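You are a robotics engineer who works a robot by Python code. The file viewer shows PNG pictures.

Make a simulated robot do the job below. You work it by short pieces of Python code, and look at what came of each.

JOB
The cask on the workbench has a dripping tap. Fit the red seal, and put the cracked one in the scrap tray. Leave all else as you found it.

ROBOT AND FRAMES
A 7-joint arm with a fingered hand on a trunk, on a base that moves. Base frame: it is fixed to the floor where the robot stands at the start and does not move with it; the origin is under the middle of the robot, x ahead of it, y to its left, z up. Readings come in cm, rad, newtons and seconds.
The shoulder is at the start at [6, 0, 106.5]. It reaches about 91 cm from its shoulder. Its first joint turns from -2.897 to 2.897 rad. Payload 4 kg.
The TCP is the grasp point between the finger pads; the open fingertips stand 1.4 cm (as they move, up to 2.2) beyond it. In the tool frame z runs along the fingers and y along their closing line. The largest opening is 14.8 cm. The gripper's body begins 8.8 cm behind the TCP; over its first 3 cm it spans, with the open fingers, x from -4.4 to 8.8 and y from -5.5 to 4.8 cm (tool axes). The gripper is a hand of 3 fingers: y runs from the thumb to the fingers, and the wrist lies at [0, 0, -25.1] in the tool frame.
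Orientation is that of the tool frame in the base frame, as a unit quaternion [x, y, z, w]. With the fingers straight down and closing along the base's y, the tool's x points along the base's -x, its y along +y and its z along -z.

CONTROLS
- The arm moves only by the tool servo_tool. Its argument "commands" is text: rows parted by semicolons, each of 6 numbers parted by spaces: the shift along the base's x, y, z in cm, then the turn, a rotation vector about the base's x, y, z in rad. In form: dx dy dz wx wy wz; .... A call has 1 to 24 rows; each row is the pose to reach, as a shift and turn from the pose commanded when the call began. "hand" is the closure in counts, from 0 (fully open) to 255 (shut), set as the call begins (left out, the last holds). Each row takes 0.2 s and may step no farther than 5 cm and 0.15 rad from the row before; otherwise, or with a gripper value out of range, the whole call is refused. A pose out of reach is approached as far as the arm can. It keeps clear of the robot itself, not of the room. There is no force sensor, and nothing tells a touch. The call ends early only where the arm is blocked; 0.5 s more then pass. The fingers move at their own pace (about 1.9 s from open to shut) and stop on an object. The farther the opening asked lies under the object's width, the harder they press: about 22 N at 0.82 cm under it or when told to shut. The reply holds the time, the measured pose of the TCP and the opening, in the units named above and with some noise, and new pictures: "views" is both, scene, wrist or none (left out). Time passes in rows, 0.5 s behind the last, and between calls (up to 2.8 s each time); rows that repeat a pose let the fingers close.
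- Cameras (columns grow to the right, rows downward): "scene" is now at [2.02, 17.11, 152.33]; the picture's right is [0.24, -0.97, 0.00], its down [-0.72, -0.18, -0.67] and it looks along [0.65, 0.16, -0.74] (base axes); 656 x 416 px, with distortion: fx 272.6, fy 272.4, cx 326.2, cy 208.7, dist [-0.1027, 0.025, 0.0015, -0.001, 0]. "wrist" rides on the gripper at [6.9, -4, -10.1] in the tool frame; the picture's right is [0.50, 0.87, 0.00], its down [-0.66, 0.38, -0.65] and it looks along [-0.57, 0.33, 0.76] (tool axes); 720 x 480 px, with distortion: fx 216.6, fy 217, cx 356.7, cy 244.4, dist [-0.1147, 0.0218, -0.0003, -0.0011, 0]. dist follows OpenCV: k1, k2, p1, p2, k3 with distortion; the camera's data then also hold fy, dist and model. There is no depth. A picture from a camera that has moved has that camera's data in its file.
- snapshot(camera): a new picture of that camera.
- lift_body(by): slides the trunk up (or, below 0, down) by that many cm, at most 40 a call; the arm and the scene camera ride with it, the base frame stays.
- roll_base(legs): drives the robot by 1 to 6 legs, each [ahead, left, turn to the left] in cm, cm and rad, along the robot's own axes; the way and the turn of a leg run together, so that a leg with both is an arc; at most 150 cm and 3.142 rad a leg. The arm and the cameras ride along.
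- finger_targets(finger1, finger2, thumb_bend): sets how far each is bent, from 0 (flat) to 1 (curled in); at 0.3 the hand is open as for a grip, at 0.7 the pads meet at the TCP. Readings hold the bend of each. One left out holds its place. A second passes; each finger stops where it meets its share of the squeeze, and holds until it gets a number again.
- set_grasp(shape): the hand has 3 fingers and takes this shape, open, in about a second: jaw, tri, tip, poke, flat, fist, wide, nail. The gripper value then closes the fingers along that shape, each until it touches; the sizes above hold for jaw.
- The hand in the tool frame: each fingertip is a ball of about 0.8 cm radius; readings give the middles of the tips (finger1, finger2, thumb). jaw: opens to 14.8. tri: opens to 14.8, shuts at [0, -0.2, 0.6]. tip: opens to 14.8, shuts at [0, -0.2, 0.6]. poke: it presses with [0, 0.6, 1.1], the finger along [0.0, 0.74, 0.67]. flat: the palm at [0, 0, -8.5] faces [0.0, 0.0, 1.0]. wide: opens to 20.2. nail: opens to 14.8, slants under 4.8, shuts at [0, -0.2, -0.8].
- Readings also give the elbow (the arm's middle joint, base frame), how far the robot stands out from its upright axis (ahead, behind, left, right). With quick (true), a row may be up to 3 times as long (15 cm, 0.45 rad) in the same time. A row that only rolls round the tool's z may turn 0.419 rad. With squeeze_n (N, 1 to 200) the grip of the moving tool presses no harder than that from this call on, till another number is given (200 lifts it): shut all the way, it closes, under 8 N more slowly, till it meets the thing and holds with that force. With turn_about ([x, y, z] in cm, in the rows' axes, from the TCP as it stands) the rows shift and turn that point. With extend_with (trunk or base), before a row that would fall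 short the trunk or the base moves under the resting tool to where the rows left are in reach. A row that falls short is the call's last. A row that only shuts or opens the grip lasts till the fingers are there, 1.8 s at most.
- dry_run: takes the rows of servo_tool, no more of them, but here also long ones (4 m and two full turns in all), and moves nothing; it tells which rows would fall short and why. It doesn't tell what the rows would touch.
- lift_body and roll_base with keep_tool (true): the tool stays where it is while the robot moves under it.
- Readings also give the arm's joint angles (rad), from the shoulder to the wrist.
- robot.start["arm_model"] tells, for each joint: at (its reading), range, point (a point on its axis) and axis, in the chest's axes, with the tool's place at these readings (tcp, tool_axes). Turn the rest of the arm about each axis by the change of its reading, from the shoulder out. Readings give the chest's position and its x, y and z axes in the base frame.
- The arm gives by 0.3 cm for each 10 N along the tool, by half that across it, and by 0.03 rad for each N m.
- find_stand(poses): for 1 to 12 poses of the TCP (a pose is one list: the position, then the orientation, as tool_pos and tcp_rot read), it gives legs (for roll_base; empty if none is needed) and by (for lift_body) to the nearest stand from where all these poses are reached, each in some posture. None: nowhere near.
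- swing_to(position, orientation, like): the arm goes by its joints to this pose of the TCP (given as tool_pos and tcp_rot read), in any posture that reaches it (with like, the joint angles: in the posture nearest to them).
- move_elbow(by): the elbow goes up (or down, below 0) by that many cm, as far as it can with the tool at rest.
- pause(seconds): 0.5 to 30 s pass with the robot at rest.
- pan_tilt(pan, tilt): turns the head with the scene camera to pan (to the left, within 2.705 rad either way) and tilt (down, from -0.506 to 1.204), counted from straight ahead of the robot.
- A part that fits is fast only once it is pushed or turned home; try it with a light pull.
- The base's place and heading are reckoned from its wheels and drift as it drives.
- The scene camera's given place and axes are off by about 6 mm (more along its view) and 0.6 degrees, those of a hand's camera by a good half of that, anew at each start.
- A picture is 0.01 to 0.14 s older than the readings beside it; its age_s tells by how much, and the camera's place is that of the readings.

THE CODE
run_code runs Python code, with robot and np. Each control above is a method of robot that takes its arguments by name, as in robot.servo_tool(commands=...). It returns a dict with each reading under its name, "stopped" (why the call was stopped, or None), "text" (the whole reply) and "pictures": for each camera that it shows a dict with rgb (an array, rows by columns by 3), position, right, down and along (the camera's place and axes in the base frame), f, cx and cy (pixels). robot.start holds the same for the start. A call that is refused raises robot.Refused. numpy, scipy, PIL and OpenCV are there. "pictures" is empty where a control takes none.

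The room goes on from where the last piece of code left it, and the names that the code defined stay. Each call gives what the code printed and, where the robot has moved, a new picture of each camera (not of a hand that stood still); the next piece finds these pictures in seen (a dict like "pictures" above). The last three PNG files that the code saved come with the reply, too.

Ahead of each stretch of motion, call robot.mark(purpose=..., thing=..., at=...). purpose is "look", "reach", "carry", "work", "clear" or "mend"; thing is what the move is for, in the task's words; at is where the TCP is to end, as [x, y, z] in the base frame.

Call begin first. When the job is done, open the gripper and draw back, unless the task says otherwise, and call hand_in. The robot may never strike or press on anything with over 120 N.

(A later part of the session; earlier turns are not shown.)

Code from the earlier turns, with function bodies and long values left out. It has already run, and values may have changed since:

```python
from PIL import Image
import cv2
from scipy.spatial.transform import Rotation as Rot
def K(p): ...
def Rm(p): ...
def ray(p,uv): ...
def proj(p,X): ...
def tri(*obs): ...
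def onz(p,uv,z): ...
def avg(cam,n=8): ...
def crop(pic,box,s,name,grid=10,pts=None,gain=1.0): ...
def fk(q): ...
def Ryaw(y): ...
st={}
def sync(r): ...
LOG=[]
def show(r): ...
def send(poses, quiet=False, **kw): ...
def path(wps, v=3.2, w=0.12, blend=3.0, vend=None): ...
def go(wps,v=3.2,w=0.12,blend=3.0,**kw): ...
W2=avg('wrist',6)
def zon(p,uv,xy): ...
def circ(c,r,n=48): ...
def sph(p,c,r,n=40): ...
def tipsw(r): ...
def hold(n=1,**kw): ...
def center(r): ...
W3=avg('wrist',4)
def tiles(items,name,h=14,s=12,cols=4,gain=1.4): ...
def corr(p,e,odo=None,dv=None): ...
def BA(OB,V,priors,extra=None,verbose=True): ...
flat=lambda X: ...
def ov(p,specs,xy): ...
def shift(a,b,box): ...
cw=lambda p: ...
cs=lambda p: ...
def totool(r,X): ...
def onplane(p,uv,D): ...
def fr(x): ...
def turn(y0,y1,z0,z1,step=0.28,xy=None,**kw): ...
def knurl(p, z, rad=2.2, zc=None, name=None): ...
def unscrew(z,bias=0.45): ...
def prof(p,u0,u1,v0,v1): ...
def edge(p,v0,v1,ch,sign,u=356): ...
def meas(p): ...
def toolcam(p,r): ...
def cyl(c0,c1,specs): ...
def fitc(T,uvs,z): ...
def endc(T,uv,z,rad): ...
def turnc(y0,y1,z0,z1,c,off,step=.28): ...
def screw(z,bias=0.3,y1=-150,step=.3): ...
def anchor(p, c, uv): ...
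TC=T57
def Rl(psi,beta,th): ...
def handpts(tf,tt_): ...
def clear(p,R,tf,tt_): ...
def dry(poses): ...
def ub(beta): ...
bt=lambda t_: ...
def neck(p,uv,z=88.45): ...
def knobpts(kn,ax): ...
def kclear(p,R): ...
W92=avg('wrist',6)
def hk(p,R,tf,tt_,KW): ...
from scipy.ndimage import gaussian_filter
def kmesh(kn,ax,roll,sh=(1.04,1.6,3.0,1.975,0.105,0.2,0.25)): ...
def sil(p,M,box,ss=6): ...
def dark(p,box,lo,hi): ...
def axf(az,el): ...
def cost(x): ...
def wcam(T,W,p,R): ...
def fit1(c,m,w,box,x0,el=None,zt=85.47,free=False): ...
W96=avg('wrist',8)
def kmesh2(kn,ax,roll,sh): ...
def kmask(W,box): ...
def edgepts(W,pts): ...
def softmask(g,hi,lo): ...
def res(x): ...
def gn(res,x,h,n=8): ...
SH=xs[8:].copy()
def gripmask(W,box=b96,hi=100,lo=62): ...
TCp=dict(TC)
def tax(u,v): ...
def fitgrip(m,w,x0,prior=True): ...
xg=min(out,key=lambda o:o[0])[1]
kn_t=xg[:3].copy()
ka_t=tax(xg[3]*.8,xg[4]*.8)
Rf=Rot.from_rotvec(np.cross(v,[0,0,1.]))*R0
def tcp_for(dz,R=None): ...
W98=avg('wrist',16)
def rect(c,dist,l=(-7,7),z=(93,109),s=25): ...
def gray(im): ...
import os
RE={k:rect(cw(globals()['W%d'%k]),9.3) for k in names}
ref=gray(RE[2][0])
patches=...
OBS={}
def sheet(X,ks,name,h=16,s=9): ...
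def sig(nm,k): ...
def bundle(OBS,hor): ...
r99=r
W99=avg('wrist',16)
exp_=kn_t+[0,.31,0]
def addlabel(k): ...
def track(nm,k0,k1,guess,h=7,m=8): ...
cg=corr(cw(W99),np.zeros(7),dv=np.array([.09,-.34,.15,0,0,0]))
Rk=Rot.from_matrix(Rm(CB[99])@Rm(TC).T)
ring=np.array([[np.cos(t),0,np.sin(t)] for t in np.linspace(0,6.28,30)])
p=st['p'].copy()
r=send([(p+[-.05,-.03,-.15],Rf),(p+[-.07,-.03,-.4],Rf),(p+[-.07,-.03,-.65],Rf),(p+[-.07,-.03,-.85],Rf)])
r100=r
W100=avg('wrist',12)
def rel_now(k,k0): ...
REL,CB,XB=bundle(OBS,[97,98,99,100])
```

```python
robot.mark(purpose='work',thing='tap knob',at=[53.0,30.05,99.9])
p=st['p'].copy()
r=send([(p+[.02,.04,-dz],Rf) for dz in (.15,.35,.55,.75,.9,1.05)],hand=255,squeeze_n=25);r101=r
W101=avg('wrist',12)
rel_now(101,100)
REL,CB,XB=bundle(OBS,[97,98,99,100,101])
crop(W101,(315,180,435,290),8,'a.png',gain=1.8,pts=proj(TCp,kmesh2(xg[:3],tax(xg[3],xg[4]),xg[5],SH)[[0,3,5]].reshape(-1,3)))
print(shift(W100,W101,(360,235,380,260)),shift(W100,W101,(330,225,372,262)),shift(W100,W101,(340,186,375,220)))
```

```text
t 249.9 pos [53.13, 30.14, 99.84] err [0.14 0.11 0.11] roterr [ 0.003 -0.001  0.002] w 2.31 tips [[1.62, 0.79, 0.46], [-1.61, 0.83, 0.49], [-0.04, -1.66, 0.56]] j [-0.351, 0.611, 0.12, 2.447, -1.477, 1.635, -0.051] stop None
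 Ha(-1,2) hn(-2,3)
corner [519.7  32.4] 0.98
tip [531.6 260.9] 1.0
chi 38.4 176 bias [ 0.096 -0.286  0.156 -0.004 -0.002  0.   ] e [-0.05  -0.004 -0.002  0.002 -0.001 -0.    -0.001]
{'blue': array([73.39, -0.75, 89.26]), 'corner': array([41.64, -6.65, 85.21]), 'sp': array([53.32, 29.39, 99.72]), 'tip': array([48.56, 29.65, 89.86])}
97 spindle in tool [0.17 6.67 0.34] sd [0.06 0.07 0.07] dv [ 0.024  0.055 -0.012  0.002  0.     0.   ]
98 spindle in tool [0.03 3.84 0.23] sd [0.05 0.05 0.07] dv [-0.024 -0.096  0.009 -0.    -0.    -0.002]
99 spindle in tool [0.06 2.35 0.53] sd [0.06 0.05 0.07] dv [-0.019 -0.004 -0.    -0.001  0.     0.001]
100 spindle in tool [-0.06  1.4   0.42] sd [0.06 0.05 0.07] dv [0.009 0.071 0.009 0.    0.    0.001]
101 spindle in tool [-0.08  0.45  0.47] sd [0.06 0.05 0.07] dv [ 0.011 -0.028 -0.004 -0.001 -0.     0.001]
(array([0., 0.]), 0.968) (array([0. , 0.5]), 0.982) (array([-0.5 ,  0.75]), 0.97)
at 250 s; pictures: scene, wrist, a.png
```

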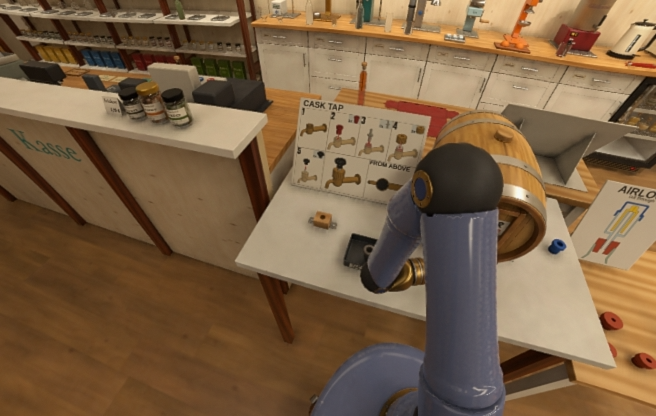

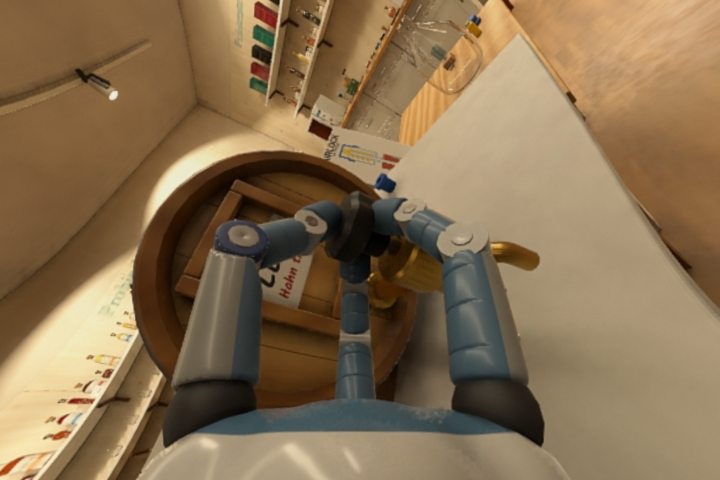

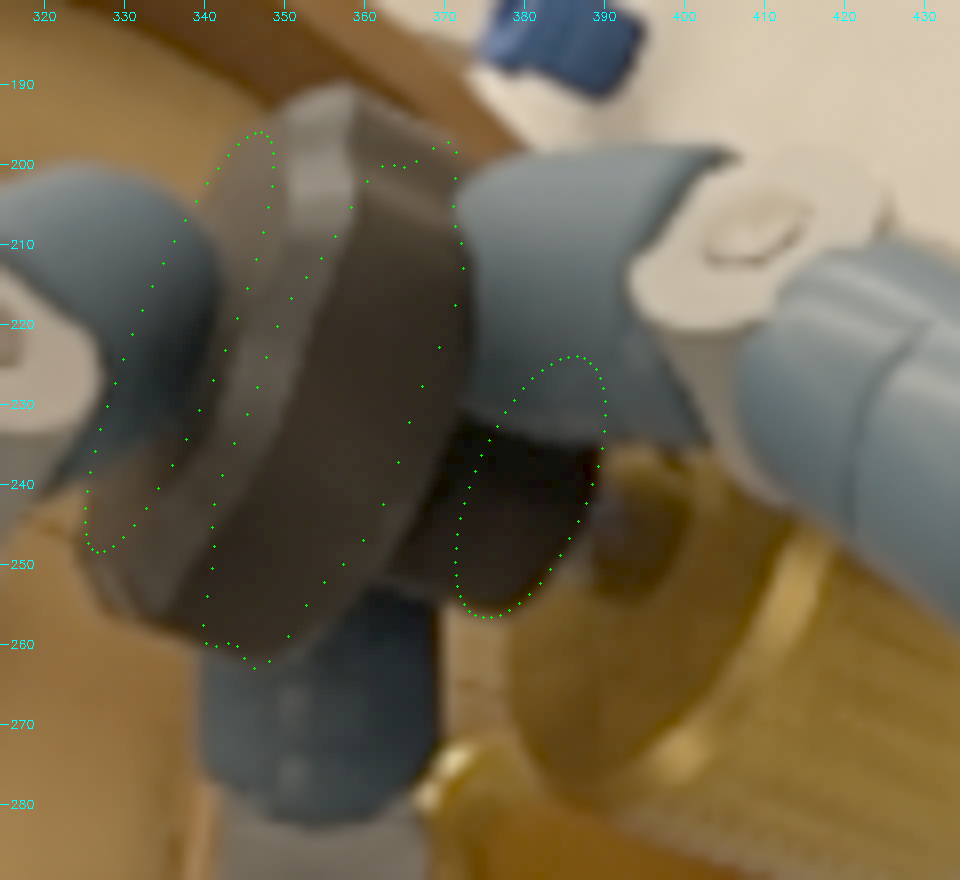

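```python
def knobdark(W,box,hi,lo):
    x0,y0,x1,y1=box;g=W['rgb'][y0:y1,x0:x1].astype(float)
    sat=(g[...,0]-g[...,2])
    return np.clip((hi-sat)/(hi-lo),0,1)*np.clip((110-g[...,0])/30,0,1),g
ims=[]
for k,box in((2,(320,155,392,226)),(3,(312,190,398,275))):
    W=globals()['W%d'%k];m,g=knobdark(W,box,34,20)
    M=kmesh2(np.array([53.3,29.42,98.2]),[0,0,1.],0,SH)
    crop(W,box,9,'t.png',gain=1.8,pts=proj(CB[k],M[[0,3,5]].reshape(-1,3)));a_=np.array(Image.open('t.png'))
    b_=np.repeat(cv2.resize((m*255).astype(np.uint8),a_.shape[1::-1],interpolation=0)[...,None],3,2)
    Image.fromarray(np.hstack([a_,b_])).save('k%d.png'%k)
os.remove('t.png')
```

```text
at 250 s; pictures: k2.png, k3.png
```

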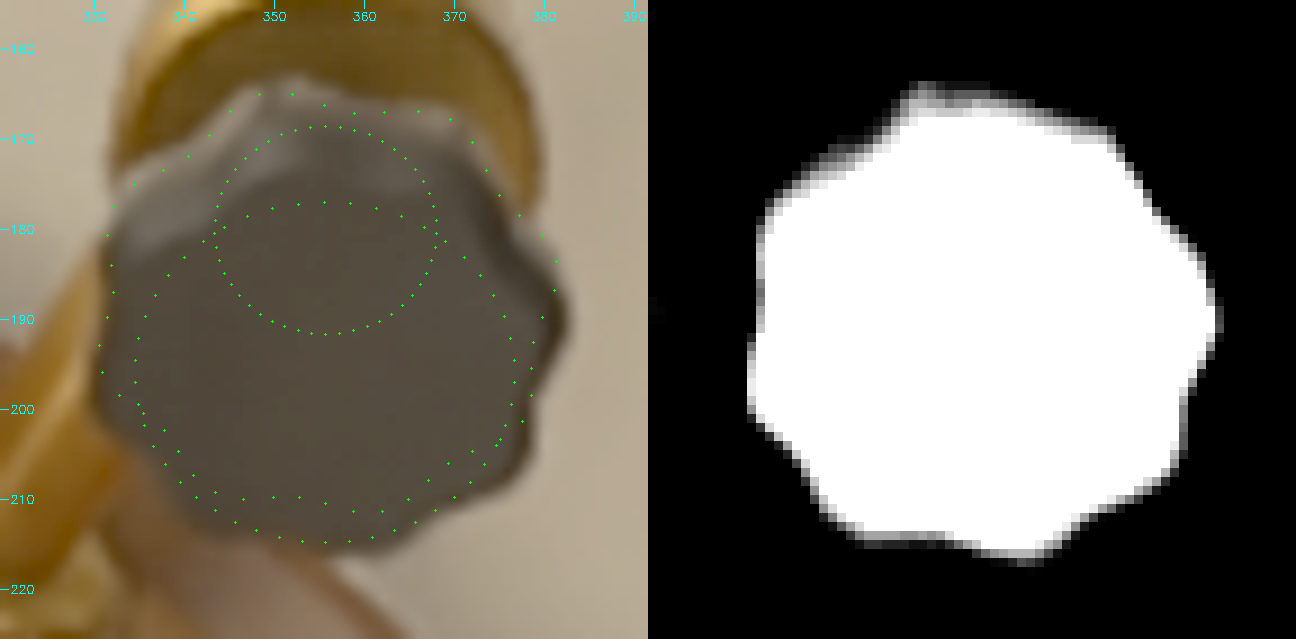

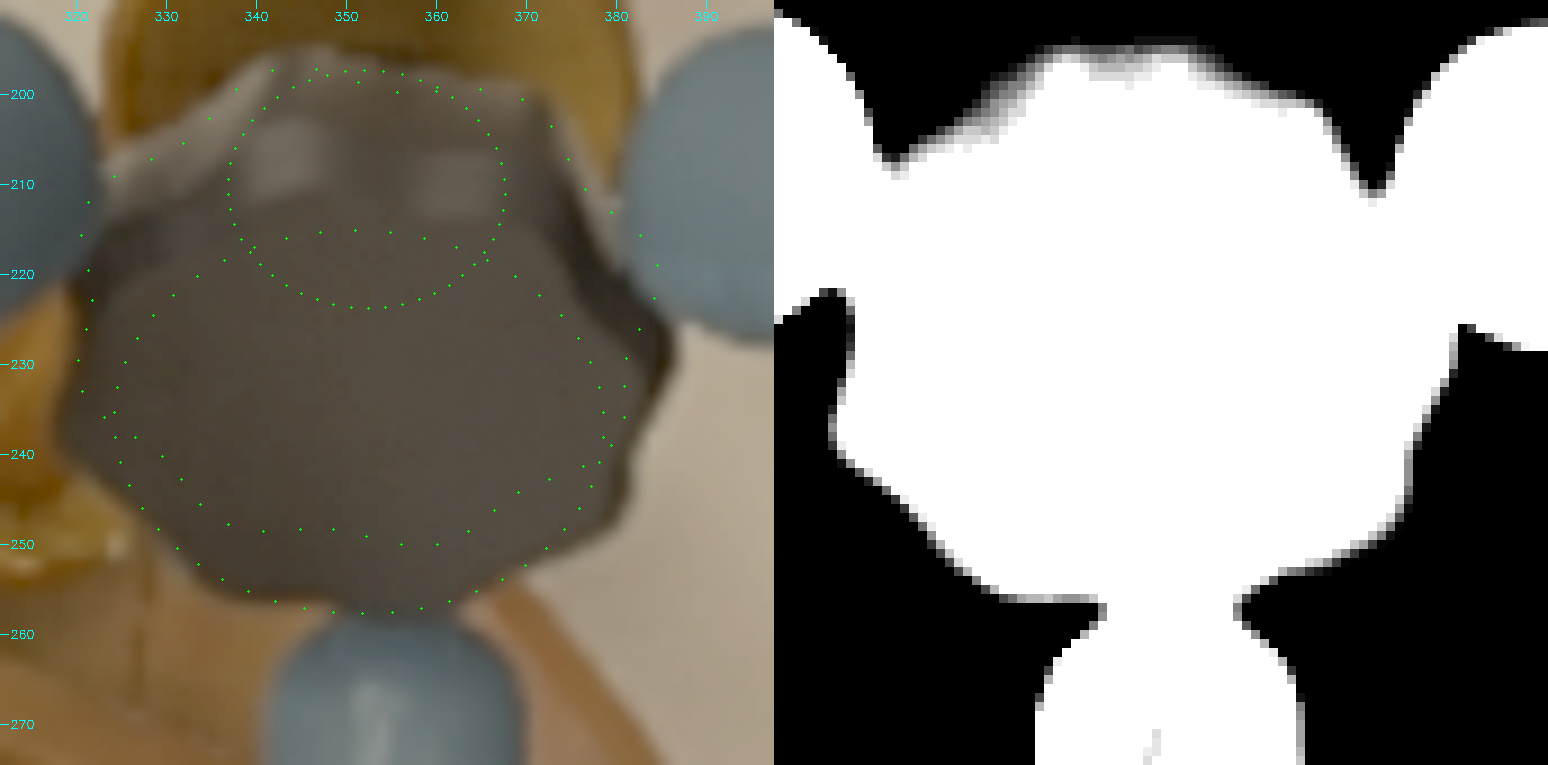

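```python
robot.mark(purpose='work',thing='tap knob',at=[53.05,30.1,99.6])
p=st['p'].copy()
r=send([(p+[0,0,-dz],Rf) for dz in (.15,.3,.45,.55)]);r102=r
W102=avg('wrist',12)
rel_now(102,101)
REL,CB,XB=bundle(OBS,[97,98,99,100,101,102])
crop(W102,(315,180,435,290),8,'a.png',gain=1.8,pts=proj(TCp,kmesh2(xg[:3],tax(xg[3],xg[4]),xg[5],SH)[[0,3,5]].reshape(-1,3)))
print(shift(W101,W102,(360,235,380,260)),shift(W101,W102,(330,225,372,262)),shift(W101,W102,(340,186,375,220)),shift(W101,W102,(392,252,425,282)))
```

```text
t 250.9 pos [53.06, 30.13, 99.59] err [0.07 0.1  0.41] roterr [-0.004 -0.002  0.002] w 2.38 tips [[1.44, 0.5, 0.42], [-1.58, 0.62, 0.44], [0.06, -1.87, 0.46]] j [-0.353, 0.627, 0.117, 2.442, -1.478, 1.639, -0.04] stop None
 Ha(3,2) hn(3,3)
corner [519.7  31.9] 0.99
tip [530.2 260.1] 1.0
chi 41.8 184 bias [ 0.12  -0.262  0.158 -0.004 -0.001 -0.   ] e [-0.05  -0.003 -0.002  0.002 -0.001 -0.    -0.001]
{'blue': array([73.38, -0.74, 89.27]), 'corner': array([41.62, -6.78, 85.15]), 'sp': array([53.32, 29.39, 99.72]), 'tip': array([48.56, 29.65, 89.86])}
97 spindle in tool [0.18 6.67 0.33] sd [0.06 0.07 0.07] dv [ 0.012  0.04  -0.012  0.002  0.001 -0.   ]
98 spindle in tool [0.03 3.84 0.23] sd [0.05 0.05 0.07] dv [-0.038 -0.113  0.009  0.    -0.    -0.002]
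99 spindle in tool [0.07 2.35 0.53] sd [0.06 0.05 0.07] dv [-0.033 -0.021  0.    -0.001  0.     0.   ]
100 spindle in tool [-0.06  1.4   0.42] sd [0.06 0.05 0.07] dv [-0.005  0.054  0.01   0.     0.     0.   ]
101 spindle in tool [-0.08  0.45  0.47] sd [0.06 0.05 0.07] dv [-0.003 -0.045 -0.003 -0.001 -0.     0.   ]
102 spindle in tool [-0.1   0.16  0.46] sd [0.06 0.05 0.07] dv [ 0.067  0.084 -0.003 -0.001 -0.     0.002]
(array([-3. , -1.5]), 0.966) (array([-3.75, -2.  ]), 0.885) (array([-4.75, -2.5 ]), 0.957) (array([-3.75, -1.5 ]), 0.985)
at 251 s; pictures: scene, wrist, a.png
```

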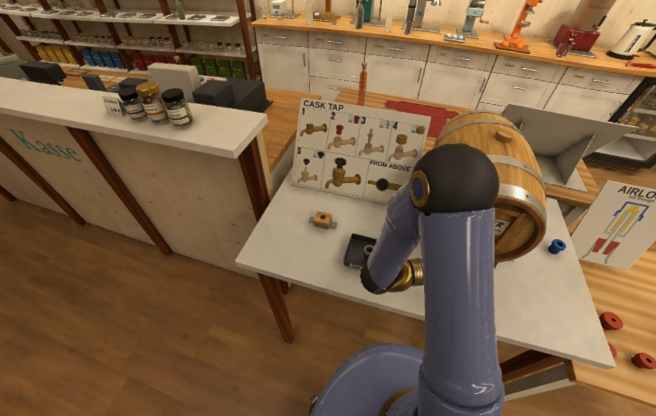

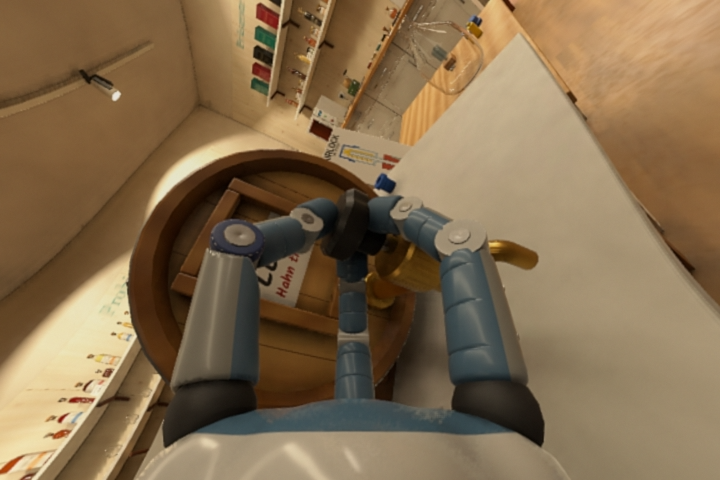

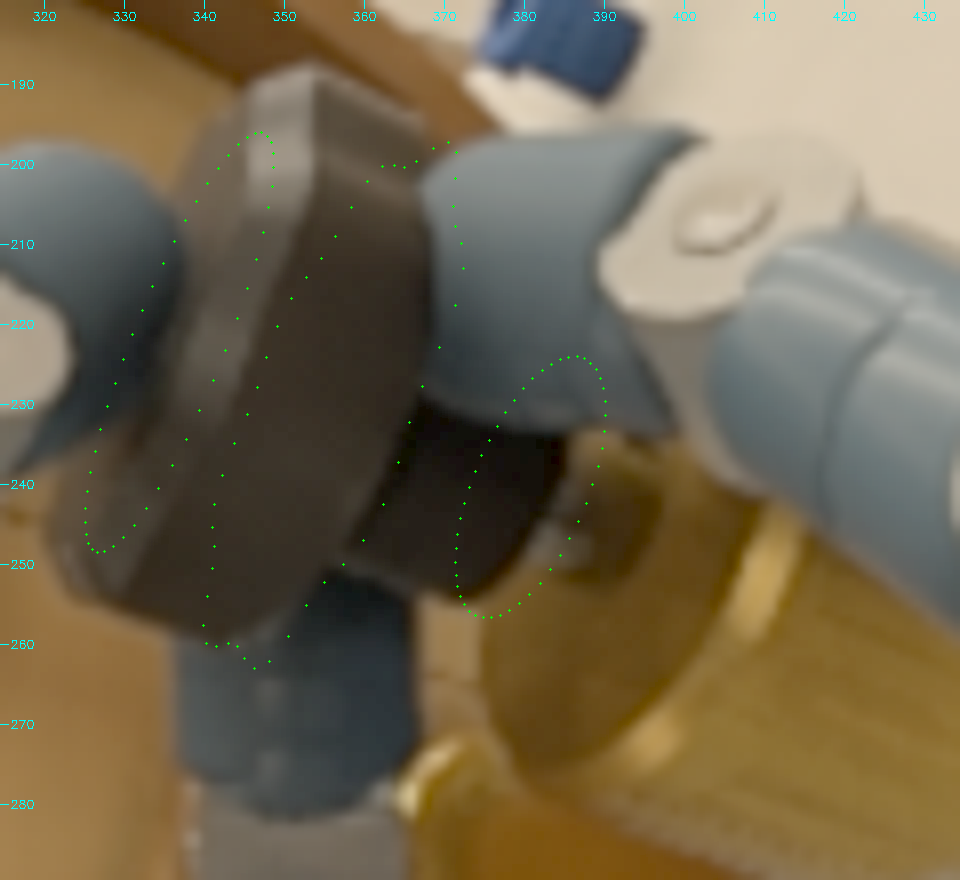

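```python
for i,l in enumerate(LOG[:12]): print(i,l['time_s'],l['tool_pos'],l['gripper_width'],l['fingertips'])
bx={2:(320,155,392,226),3:(312,188,398,270)}
MS={}
for k in (2,3):
    W=globals()['W%d'%k];x0,y0,x1,y1=bx[k];g=W['rgb'][y0:y1,x0:x1].astype(float)
    ratio=g[...,2]/np.maximum(g[...,0],1)
    m=np.clip((ratio-.25)/(.6-.25),0,1)*np.clip((150-g[...,0])/(150-100),0,1)
    w=cv2.erode((g[...,2]<g[...,0]-1).astype(np.uint8),np.ones((7,7)))
    MS[k]=(m,w)
def res(x):
    M=kmesh2(x[:3],[0,0,1.],x[3],SH*[1,1,1,x[4],1,1,1,1,1])
    return np.r_[np.concatenate([((gaussian_filter(sil(CB[k],M,bx[k],8),.6)-MS[k][0])*MS[k][1]).ravel() for k in (2,3)]),(x[:2]-XB['sp'][:2])*40]
for roll in (0,.26,.52):
    x,f=gn(res,[53.3,29.42,98.2,roll,1],[.03,.03,.03,.04,.01]);print(x.round(3),round(f,1))
M=kmesh2(x[:3],[0,0,1.],x[3],SH*[1,1,1,x[4],1,1,1,1,1])
crop(W2,bx[2],9,'k2.png',gain=1.8,pts=proj(CB[2],M[[3,4,5]].reshape(-1,3)));crop(W3,bx[3],9,'k3.png',gain=1.8,pts=proj(CB[3],M[[3,4,5]].reshape(-1,3)))
print('now: neck end z',XB['sp'][2]-(kn_t[1]-REL[101][1]))
```

```text
0 4.8 [53.1, 29.32, 106.41] 6.96 [[3.55, 2.07, 0.62], [-3.54, 2.19, 0.64], [0.04, -4.43, 0.54]]
1 6.1 [52.79, 29.42, 101.54] 6.38 [[3.36, 1.96, 0.57], [-3.42, 1.98, 0.66], [-0.01, -4.0, 0.62]]
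2 7.6 [52.91, 29.49, 101.59] 4.07 [[2.21, 1.29, 0.62], [-2.69, 1.49, 0.65], [0.05, -2.91, 0.55]]
3 8.7 [53.01, 29.41, 102.35] 2.92 [[0.69, 0.42, 0.0], [-1.04, 0.6, 0.04], [-0.02, -1.47, 0.21]]
4 11.0 [53.35, 29.56, 100.6] 6.13 [[3.42, 1.9, 0.57], [-3.36, 1.91, 0.59], [0.04, -3.85, 0.59]]
5 13.4 [53.38, 29.55, 100.56] 3.93 [[2.48, 1.37, 0.58], [-2.19, 1.29, 0.5], [-0.01, -2.59, 0.59]]
6 14.4 [53.33, 29.43, 101.34] 3.92 [[2.48, 1.37, 0.58], [-2.2, 1.17, 0.54], [-0.01, -2.59, 0.59]]
7 15.8 [53.31, 29.49, 105.31] 3.92 [[2.48, 1.37, 0.58], [-2.21, 1.35, 0.51], [-0.01, -2.59, 0.59]]
8 18.2 [51.15, 42.49, 91.56] 3.9 [[2.33, 1.27, 0.5], [-2.21, 1.35, 0.51], [-0.01, -2.59, 0.59]]
9 19.5 [51.1, 42.71, 87.63] 3.9 [[2.33, 1.27, 0.5], [-2.2, 1.15, 0.56], [-0.01, -2.65, 0.59]]
10 20.8 [51.03, 42.67, 87.56] 6.6 [[3.55, 2.02, 0.68], [-3.55, 2.0, 0.58], [-0.01, -4.14, 0.68]]
11 25.7 [53.2, 29.39, 96.39] 6.62 [[3.44, 2.06, 0.64], [-3.55, 2.0, 0.58], [-0.01, -4.14, 0.68]]
[ 5.3276e+01  2.9486e+01  9.8000e+01 -5.6000e-02  1.0160e+00] 656.6
[ 5.3274e+01  2.9485e+01  9.8002e+01 -3.0000e-02  1.0160e+00] 660.0
[53.267 29.484 98.008  0.728  1.013] 655.7
now: neck end z 98.20386123748797
at 251 s; pictures: k2.png, k3.png
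```

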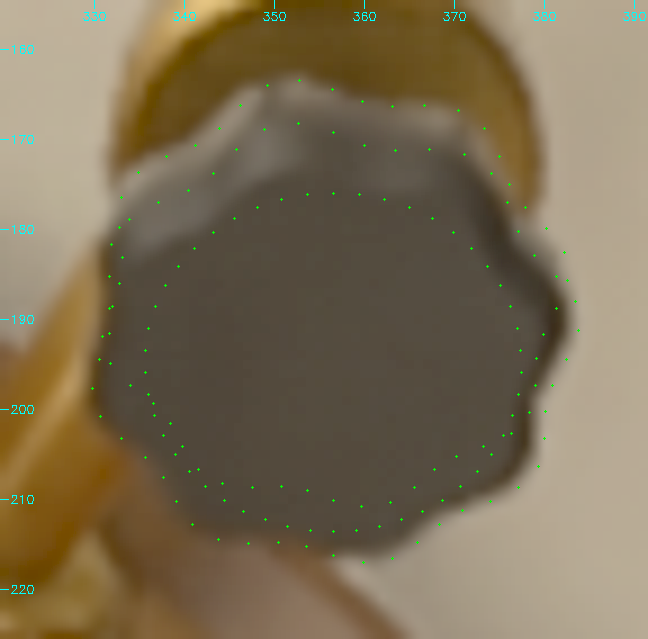

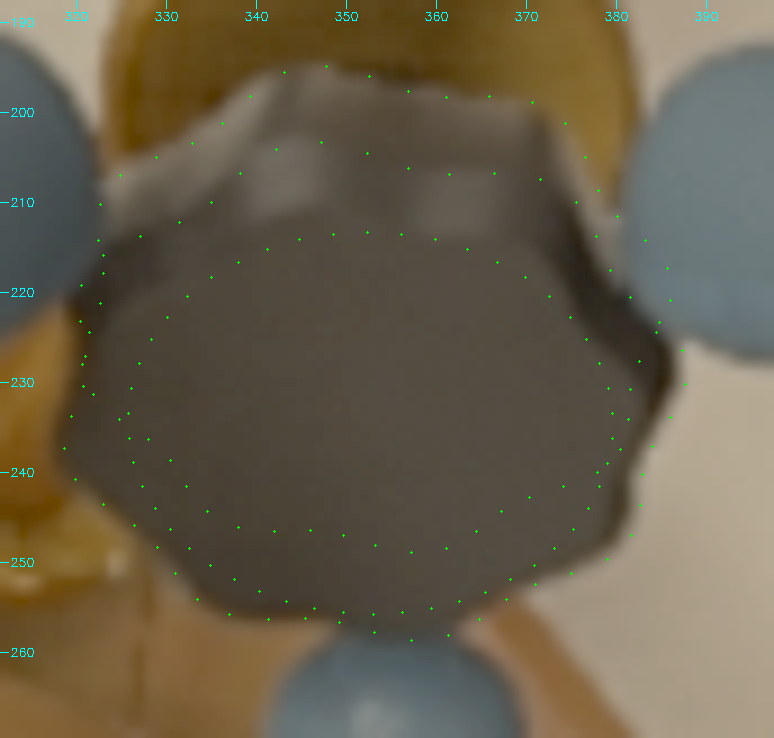

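```python
robot.mark(purpose='work',thing='tap knob',at=[53.05,30.1,99.4])
p=st['p'].copy()
r=send([(p+[0,0,-dz],Rf) for dz in (.1,.25,.4,.5)],hand=255,squeeze_n=45);r103=r
W103=avg('wrist',12)
crop(W103,(315,180,435,290),8,'a.png',gain=1.8)
print(shift(W102,W103,(357,235,377,258)),shift(W102,W103,(326,223,368,260)),shift(W102,W103,(336,184,371,218)),shift(W102,W103,(389,250,421,280)))
print(shift(W101,W103,(360,235,380,260)),shift(W101,W103,(330,225,372,262)),shift(W101,W103,(340,186,375,220)),shift(W101,W103,(392,252,425,282)))
```

```text
t 252.0 pos [53.03, 30.19, 99.36] err [0.04 0.16 0.68] roterr [-0.01  -0.009  0.002] w 2.41 tips [[1.54, 0.32, 0.39], [-1.64, 0.4, 0.46], [0.03, -2.05, 0.55]] j [-0.354, 0.641, 0.115, 2.44, -1.478, 1.644, -0.028] stop None
(array([-2.75, -1.25]), 0.98) (array([-3.25, -1.75]), 0.965) (array([-3.5, -1.5]), 0.977) (array([-3.5, -1. ]), 0.986)
(array([-5.5, -2.5]), 0.938) (array([-8.  , -4.25]), 0.808) (array([-8.  , -4.25]), 0.921) (array([-7.25, -2.75]), 0.977)
at 252 s; pictures: scene, wrist, a.png
```

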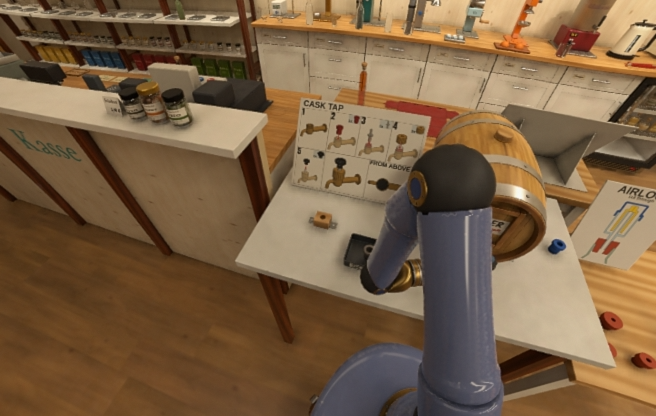

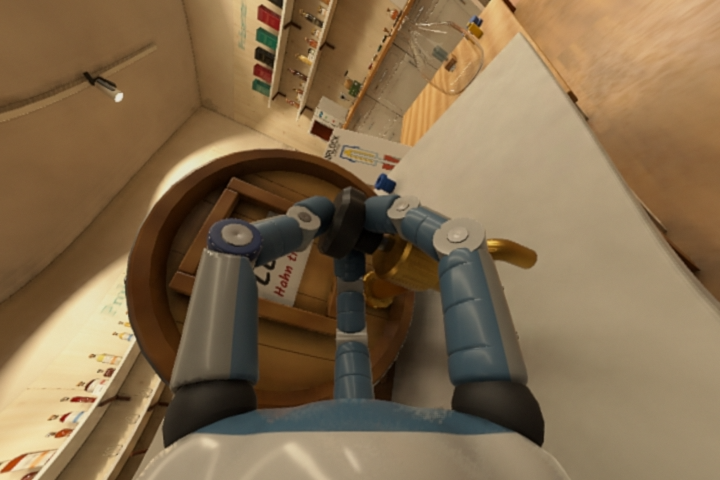

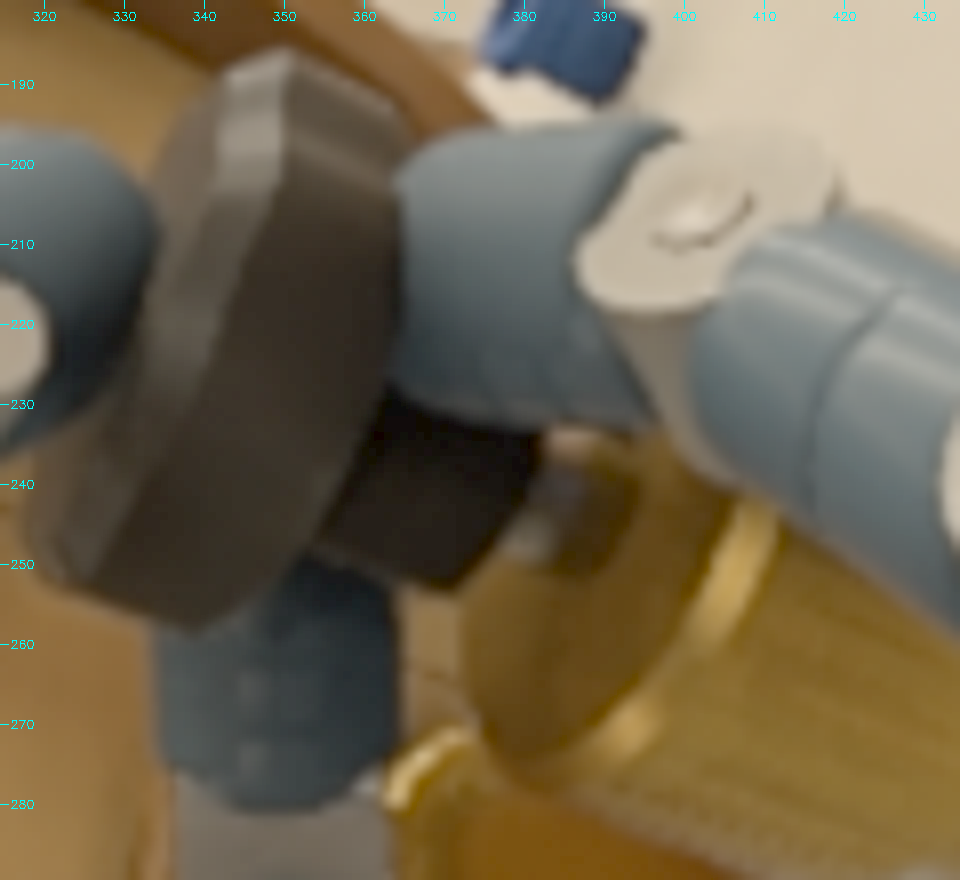

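```python
robot.mark(purpose='work',thing='tap knob',at=[53.05,30.1,100.05])
p=st['p'].copy()
r=send([(p+[0,0,dz],Rf) for dz in (.3,.7,1.05,1.25,1.38)],hand=255,squeeze_n=22);r104=r
W104=avg('wrist',12)
crop(W104,(315,180,435,290),8,'a.png',gain=1.8)
print(shift(W101,W104,(360,235,380,260)),shift(W101,W104,(330,225,372,262)),shift(W101,W104,(340,186,375,220)),shift(W101,W104,(392,252,425,282)))
```

```text
t 253.4 pos [53.06, 30.24, 100.19] err [0.07 0.21 0.13] roterr [ 0.003 -0.001  0.002] w 2.17 tips [[1.59, 0.71, 0.45], [-1.5, 0.83, 0.54], [0.0, -1.68, 0.47]] j [-0.353, 0.597, 0.12, 2.447, -1.473, 1.634, -0.063] stop None
(array([-0.5, -1.5]), 0.965) (array([-0.5 , -1.25]), 0.975) (array([-0.75, -1.25]), 0.975) (array([4.25, 1.  ]), 0.981)
at 253 s; pictures: scene, wrist, a.png
```

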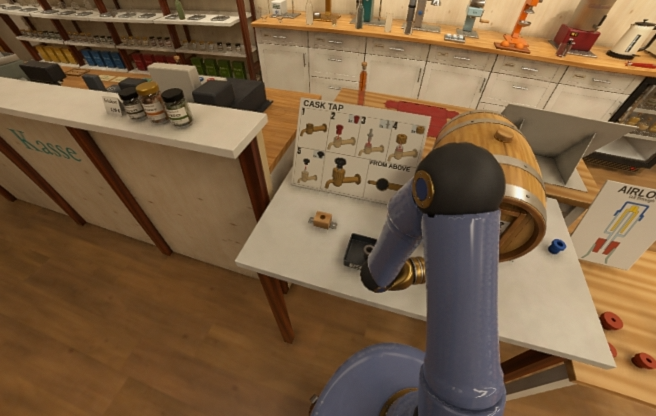

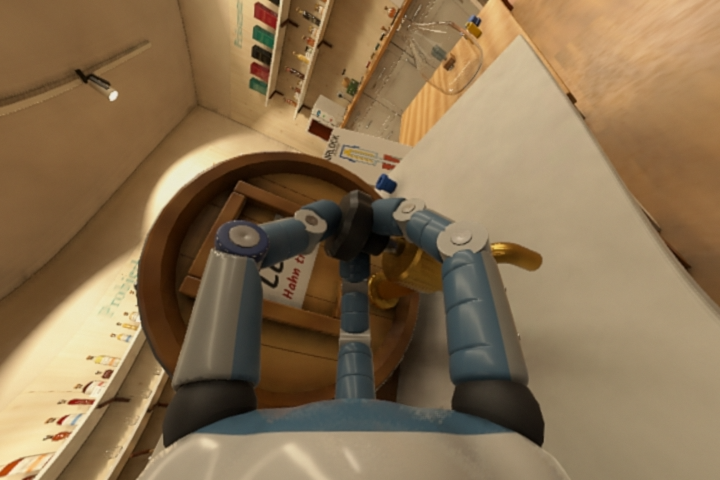

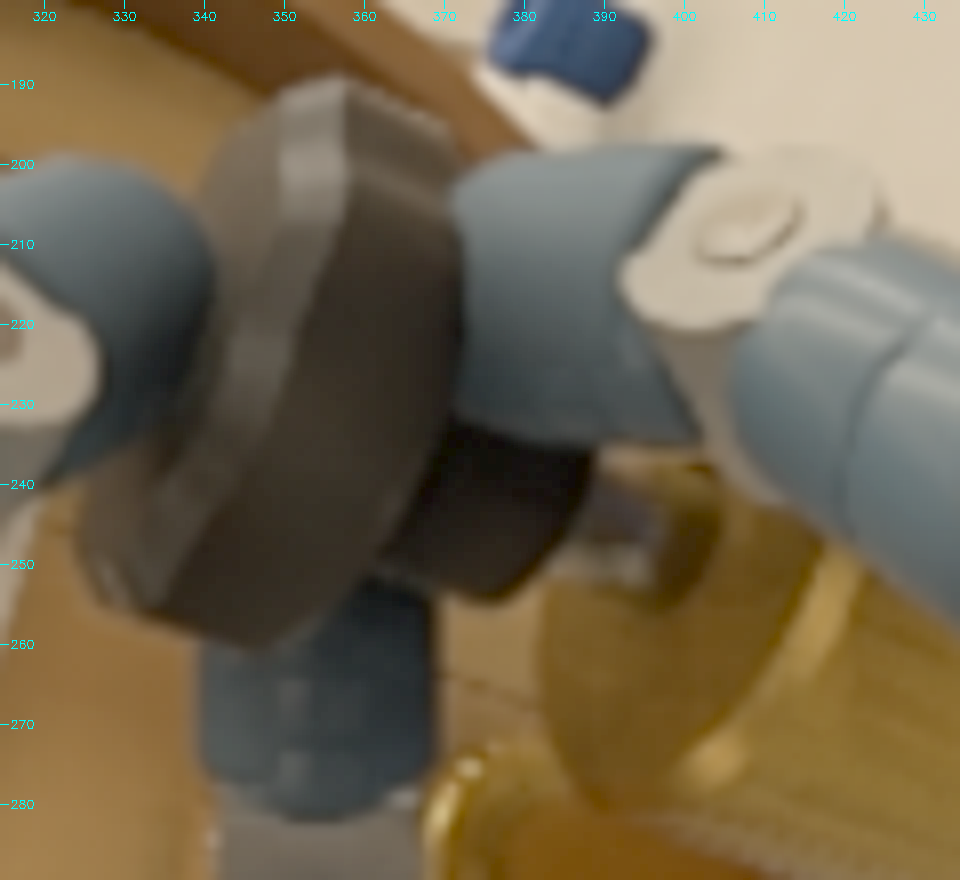

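```python
ims=[]
for k in (3,4,5,6,7,77,29,54):
    W=globals()['W%d'%k];u,v=proj(cw(W),[53.3,29.42,98.0])[0];u,v=int(u),int(v)
    crop(W,(u-45,v-45,u+45,v+60),4.5,'t.png',gain=1.5);im=np.array(Image.open('t.png')).copy();cv2.putText(im,'%d z%.2f'%(k,W['position'][2]),(200,460),0,.7,(0,255,0),2);ims.append(im)
Image.fromarray(np.vstack([np.hstack(ims[:4]),np.hstack(ims[4:])])).save('a.png');os.remove('t.png')
crop(W92,(120,20,340,270),4.5,'b.png',gain=1.2,grid=0)
im=Image.open('b.png').rotate(-78,expand=True,resample=Image.BICUBIC);im.save('b.png')
```

```text
at 253 s; pictures: a.png, b.png
```

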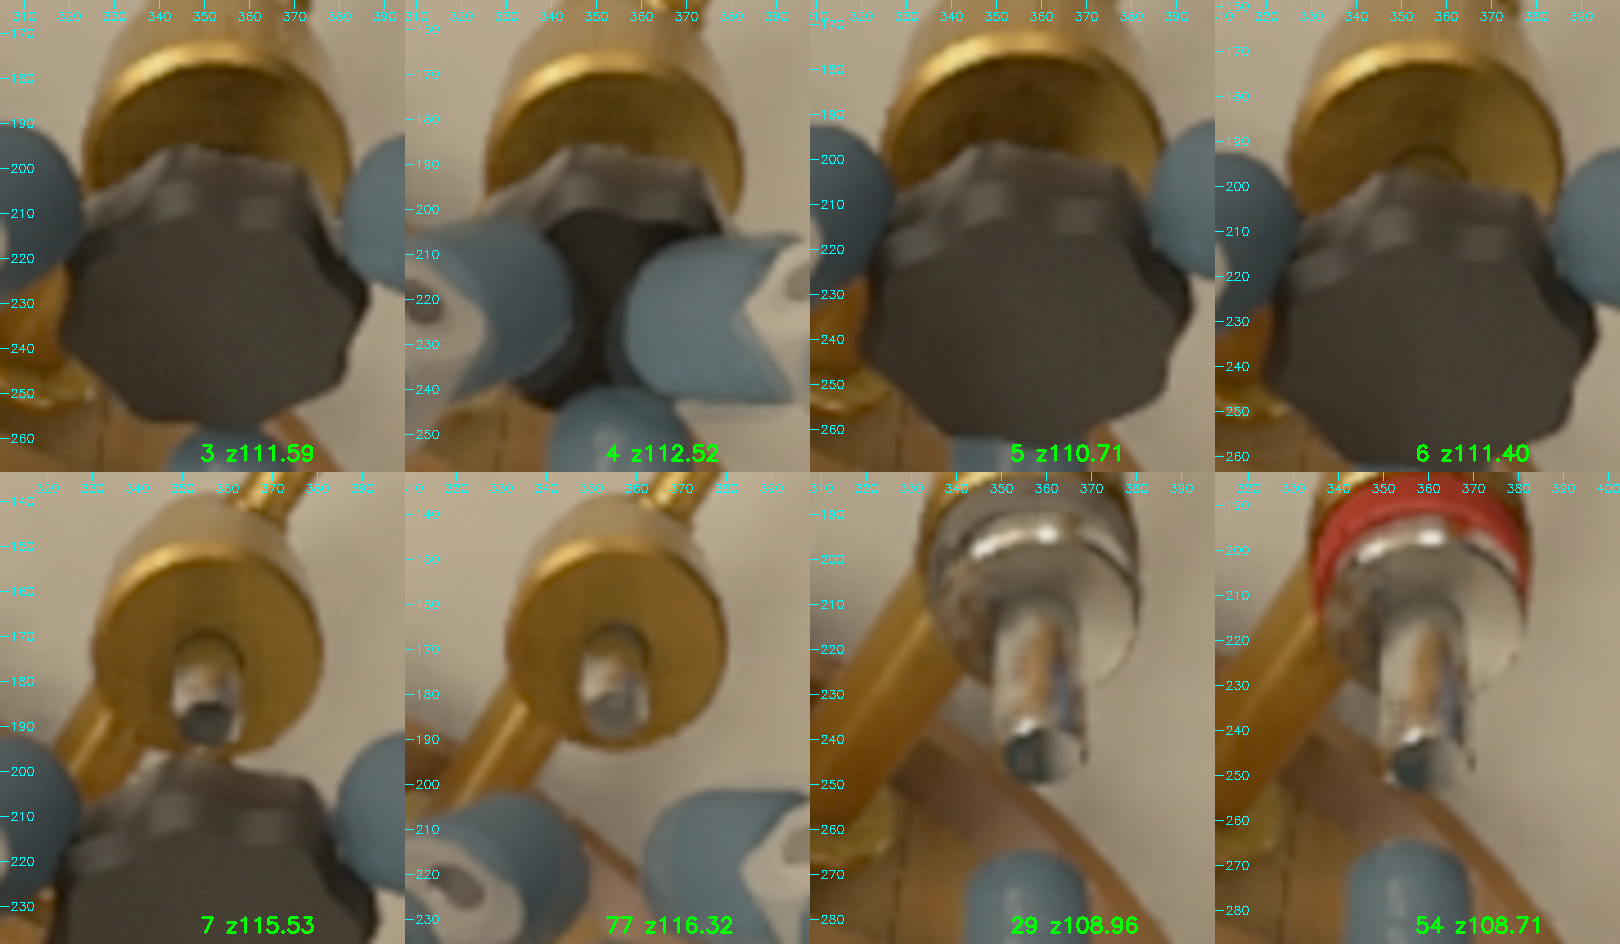

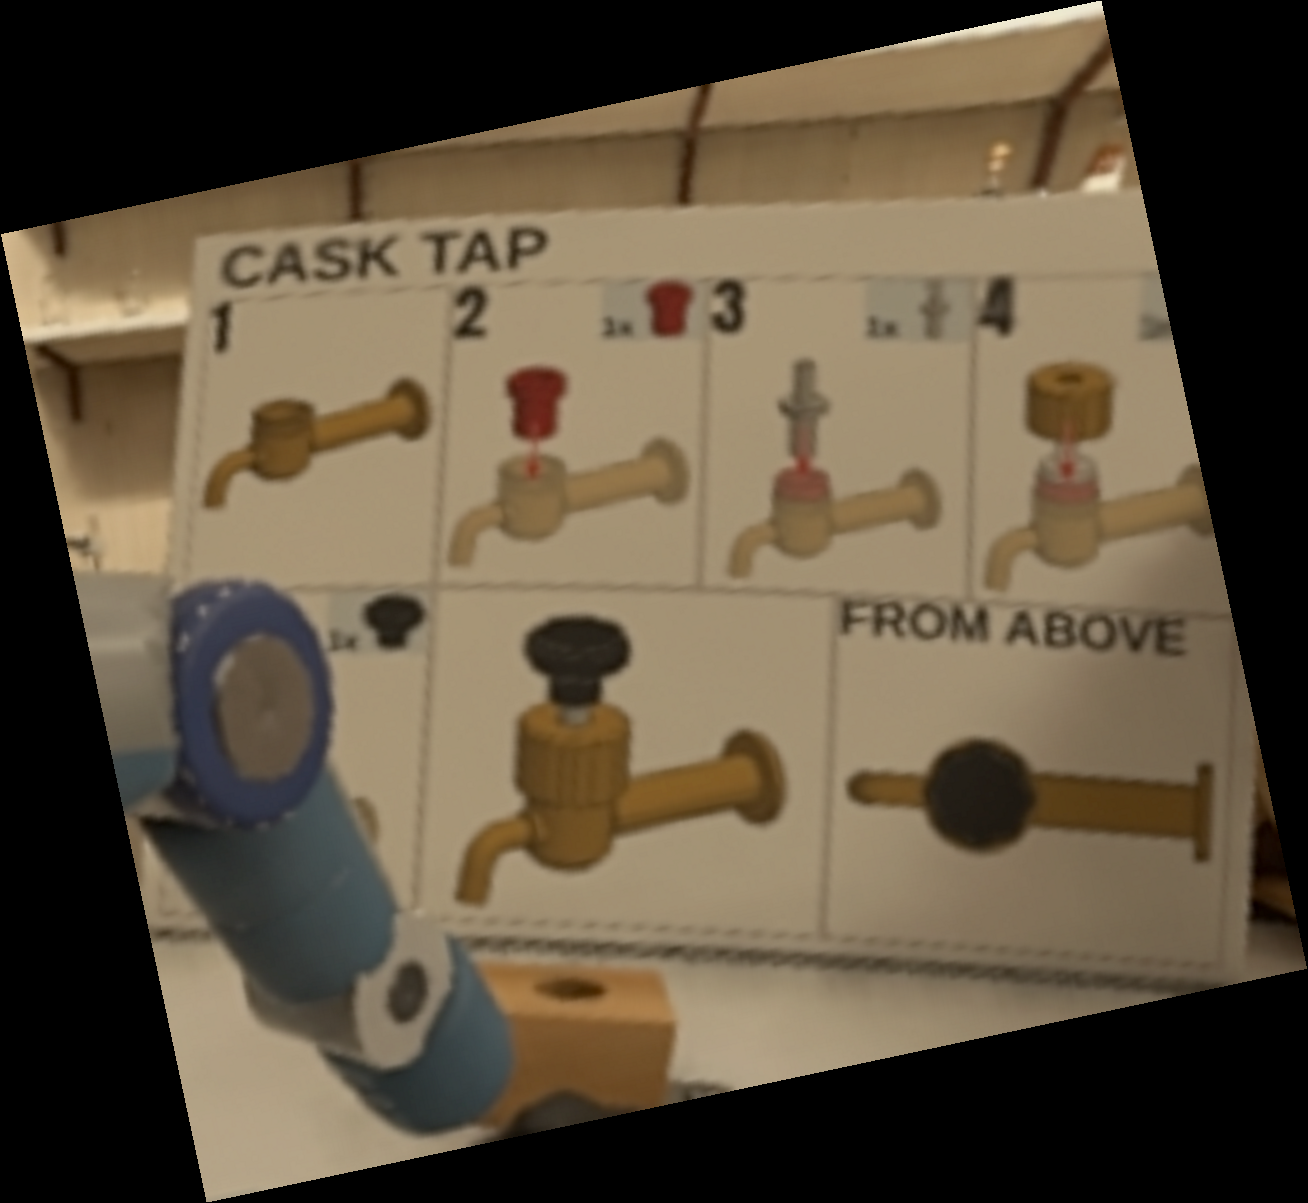

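```python
pn=st['p']-[0,0,.33]   # commanded pose at which the knob just met its stop
robot.mark(purpose='work',thing='tap knob',at=[53.05,30.1,99.85])
r=send([(pn+[0,0,dz],Rf) for dz in (.1,-.2,-.5,-.75,-.85,-.6,-.3,-.08,.04)],hand=255,squeeze_n=32);r105=r
W105=avg('wrist',16)
def fshift(a,b,box,m=10):
    x0,y0,x1,y1=box;s=8
    A=cv2.resize(a['rgb'][y0:y1,x0:x1].astype(np.float32),None,fx=s,fy=s,interpolation=cv2.INTER_CUBIC);B=cv2.resize(b['rgb'][y0-m:y1+m,x0-m:x1+m].astype(np.float32),None,fx=s,fy=s,interpolation=cv2.INTER_CUBIC)
    cc=cv2.matchTemplate(B,A,cv2.TM_CCOEFF_NORMED);j,i=np.unravel_index(cc.argmax(),cc.shape);return np.array([i/s-m,j/s-m])
def report(W,base=None):
    base=W101 if base is None else base
    k=np.mean([fshift(base,W,b) for b in ((364,238,384,260),(326,236,366,266),(342,186,372,215))],0);c=fshift(base,W,(378,252,425,284))
    e=np.array([.9,.43]);print('knob',k.round(2),'cap',c.round(2),'hand rise cm %.2f'%(c@e/13),'knob down in grip %.2f'%(k@e/15),'knob lift %.2f'%(c@e/13-k@e/15))
for W in (W100,W102,W103,W104,W105): report(W)
crop(W105,(315,180,435,290),8,'a.png',gain=1.8)
```

```text
t 255.4 pos [53.03, 30.18, 99.78] err [0.04 0.15 0.01] roterr [ 0.003 -0.001  0.002] w 2.25 tips [[1.58, 0.56, 0.36], [-1.48, 0.68, 0.5], [-0.05, -1.86, 0.61]] j [-0.356, 0.613, 0.117, 2.447, -1.473, 1.634, -0.049] stop None
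knob [-0.04 -0.42] cap [10.    7.88] hand rise cm 0.95 knob down in grip -0.01 knob lift 0.97
knob [-4.12 -2.12] cap [-3.75 -1.75] hand rise cm -0.32 knob down in grip -0.31 knob lift -0.01
knob [-7.38 -3.71] cap [-6.88 -3.12] hand rise cm -0.58 knob down in grip -0.55 knob lift -0.03
knob [-0.58 -1.21] cap [4.38 1.  ] hand rise cm 0.34 knob down in grip -0.07 knob lift 0.41
knob [-2.62 -2.17] cap [-1.38 -1.5 ] hand rise cm -0.14 knob down in grip -0.22 knob lift 0.07
at 255 s; pictures: scene, wrist, a.png
```

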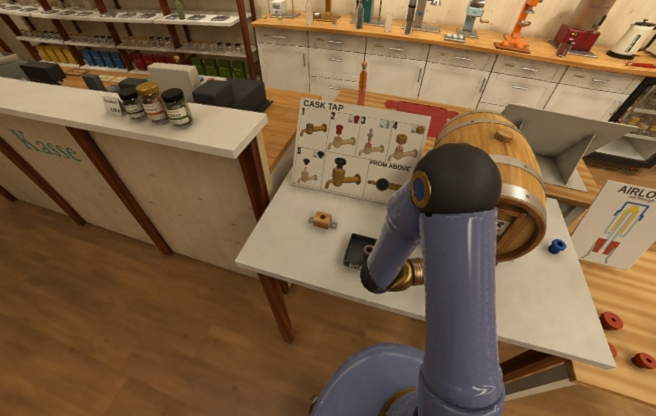

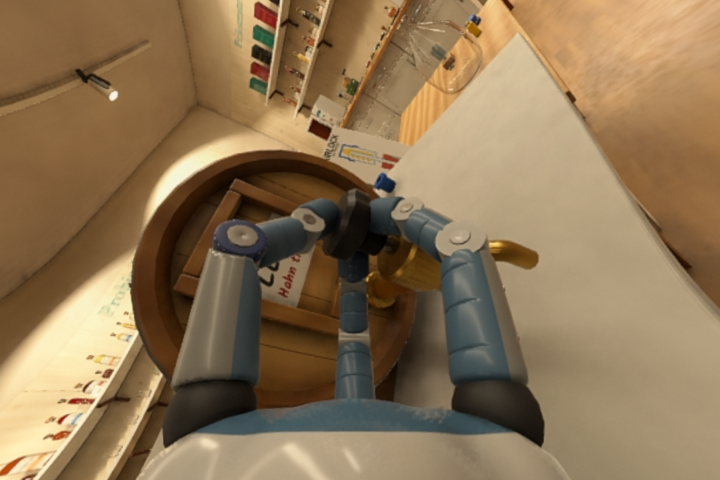

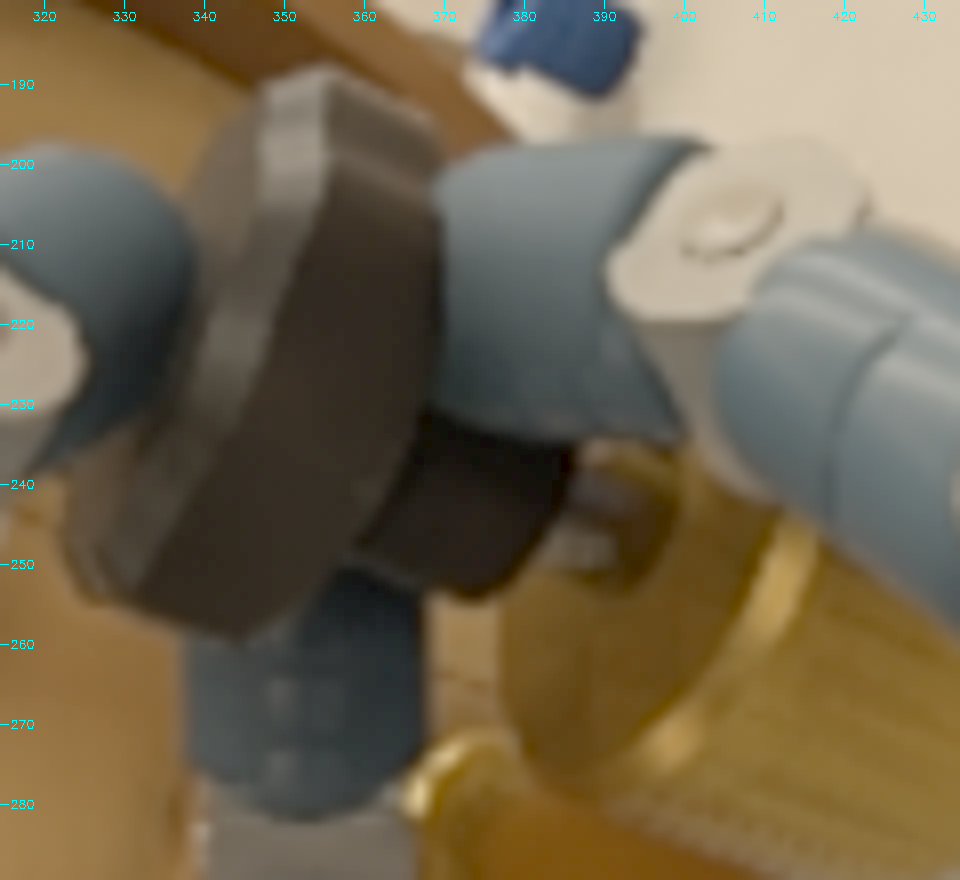

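```python
boxes=[(70,62,130,110),(230,10,330,100),(100,240,150,330),(20,400,100,460),(330,40,400,110),(160,180,215,230)]
def camrot(W,base):
    A=[];B=[]
    for b in boxes:
        if b[0]>150 and b[1]>150 or b==(100,240,150,330): continue
        c=np.array([(b[0]+b[2])/2,(b[1]+b[3])/2]);d=fshift(base,W,b,m=6)
        A.append(ray(TCp,c)[1]);B.append(ray(TCp,c+d)[1])
    Rr,rs=Rot.align_vectors(A,B);return Rr.as_rotvec(),rs
for k in (99,100,102,103,104,105):
    rv,rs=camrot(globals()['W%d'%k],W101);print(k,(rv*1000).round(1),round(rs*1000,1))
for r_ in (r99,r100,r101,r102,r103,r104,r105): print(r_['tool_pos'],r_['joint angles'],r_['chest position'],r_['bend'],r_['fingertips'])
```

```text
99 [6.3 0.3 4.3] 3.5
100 [2.9 0.5 2.5] 1.6
102 [ 5.2  0.4 -1.3] 0.9
103 [10.5  1.1  0.2] 1.3
104 [-0.2  1.1  0.8] 0.6
105 [-0.3  0.3  0.4] 0.4
[53.09, 30.16, 101.8] [-0.349, 0.543, 0.127, 2.456, -1.473, 1.639, -0.108] [12.87, 40.76, 106.55] [0.65, 0.65, 0.64] [[1.57, 0.91, 0.46], [-1.61, 0.83, 0.49], [-0.04, -1.66, 0.56]]
[53.02, 29.99, 100.82] [-0.349, 0.574, 0.122, 2.454, -1.477, 1.635, -0.079] [12.88, 40.76, 106.55] [0.65, 0.65, 0.64] [[1.6, 0.88, 0.53], [-1.61, 0.83, 0.49], [-0.04, -1.66, 0.56]]
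[53.13, 30.14, 99.84] [-0.351, 0.611, 0.12, 2.447, -1.477, 1.635, -0.051] [12.88, 40.77, 106.56] [0.66, 0.65, 0.64] [[1.62, 0.79, 0.46], [-1.61, 0.83, 0.49], [-0.04, -1.66, 0.56]]
[53.06, 30.13, 99.59] [-0.353, 0.627, 0.117, 2.442, -1.478, 1.639, -0.04] [12.84, 40.78, 106.56] [0.66, 0.66, 0.63] [[1.44, 0.5, 0.42], [-1.58, 0.62, 0.44], [0.06, -1.87, 0.46]]
[53.03, 30.19, 99.36] [-0.354, 0.641, 0.115, 2.44, -1.478, 1.644, -0.028] [12.83, 40.79, 106.56] [0.67, 0.67, 0.63] [[1.54, 0.32, 0.39], [-1.64, 0.4, 0.46], [0.03, -2.05, 0.55]]
[53.06, 30.24, 100.19] [-0.353, 0.597, 0.12, 2.447, -1.473, 1.634, -0.063] [12.85, 40.77, 106.56] [0.66, 0.65, 0.64] [[1.59, 0.71, 0.45], [-1.5, 0.83, 0.54], [0.0, -1.68, 0.47]]
[53.03, 30.18, 99.78] [-0.356, 0.613, 0.117, 2.447, -1.473, 1.634, -0.049] [12.87, 40.76, 106.54] [0.66, 0.66, 0.64] [[1.58, 0.56, 0.36], [-1.48, 0.68, 0.5], [-0.05, -1.86, 0.61]]
at 255 s; pictures: none, as the robot has not moved
```

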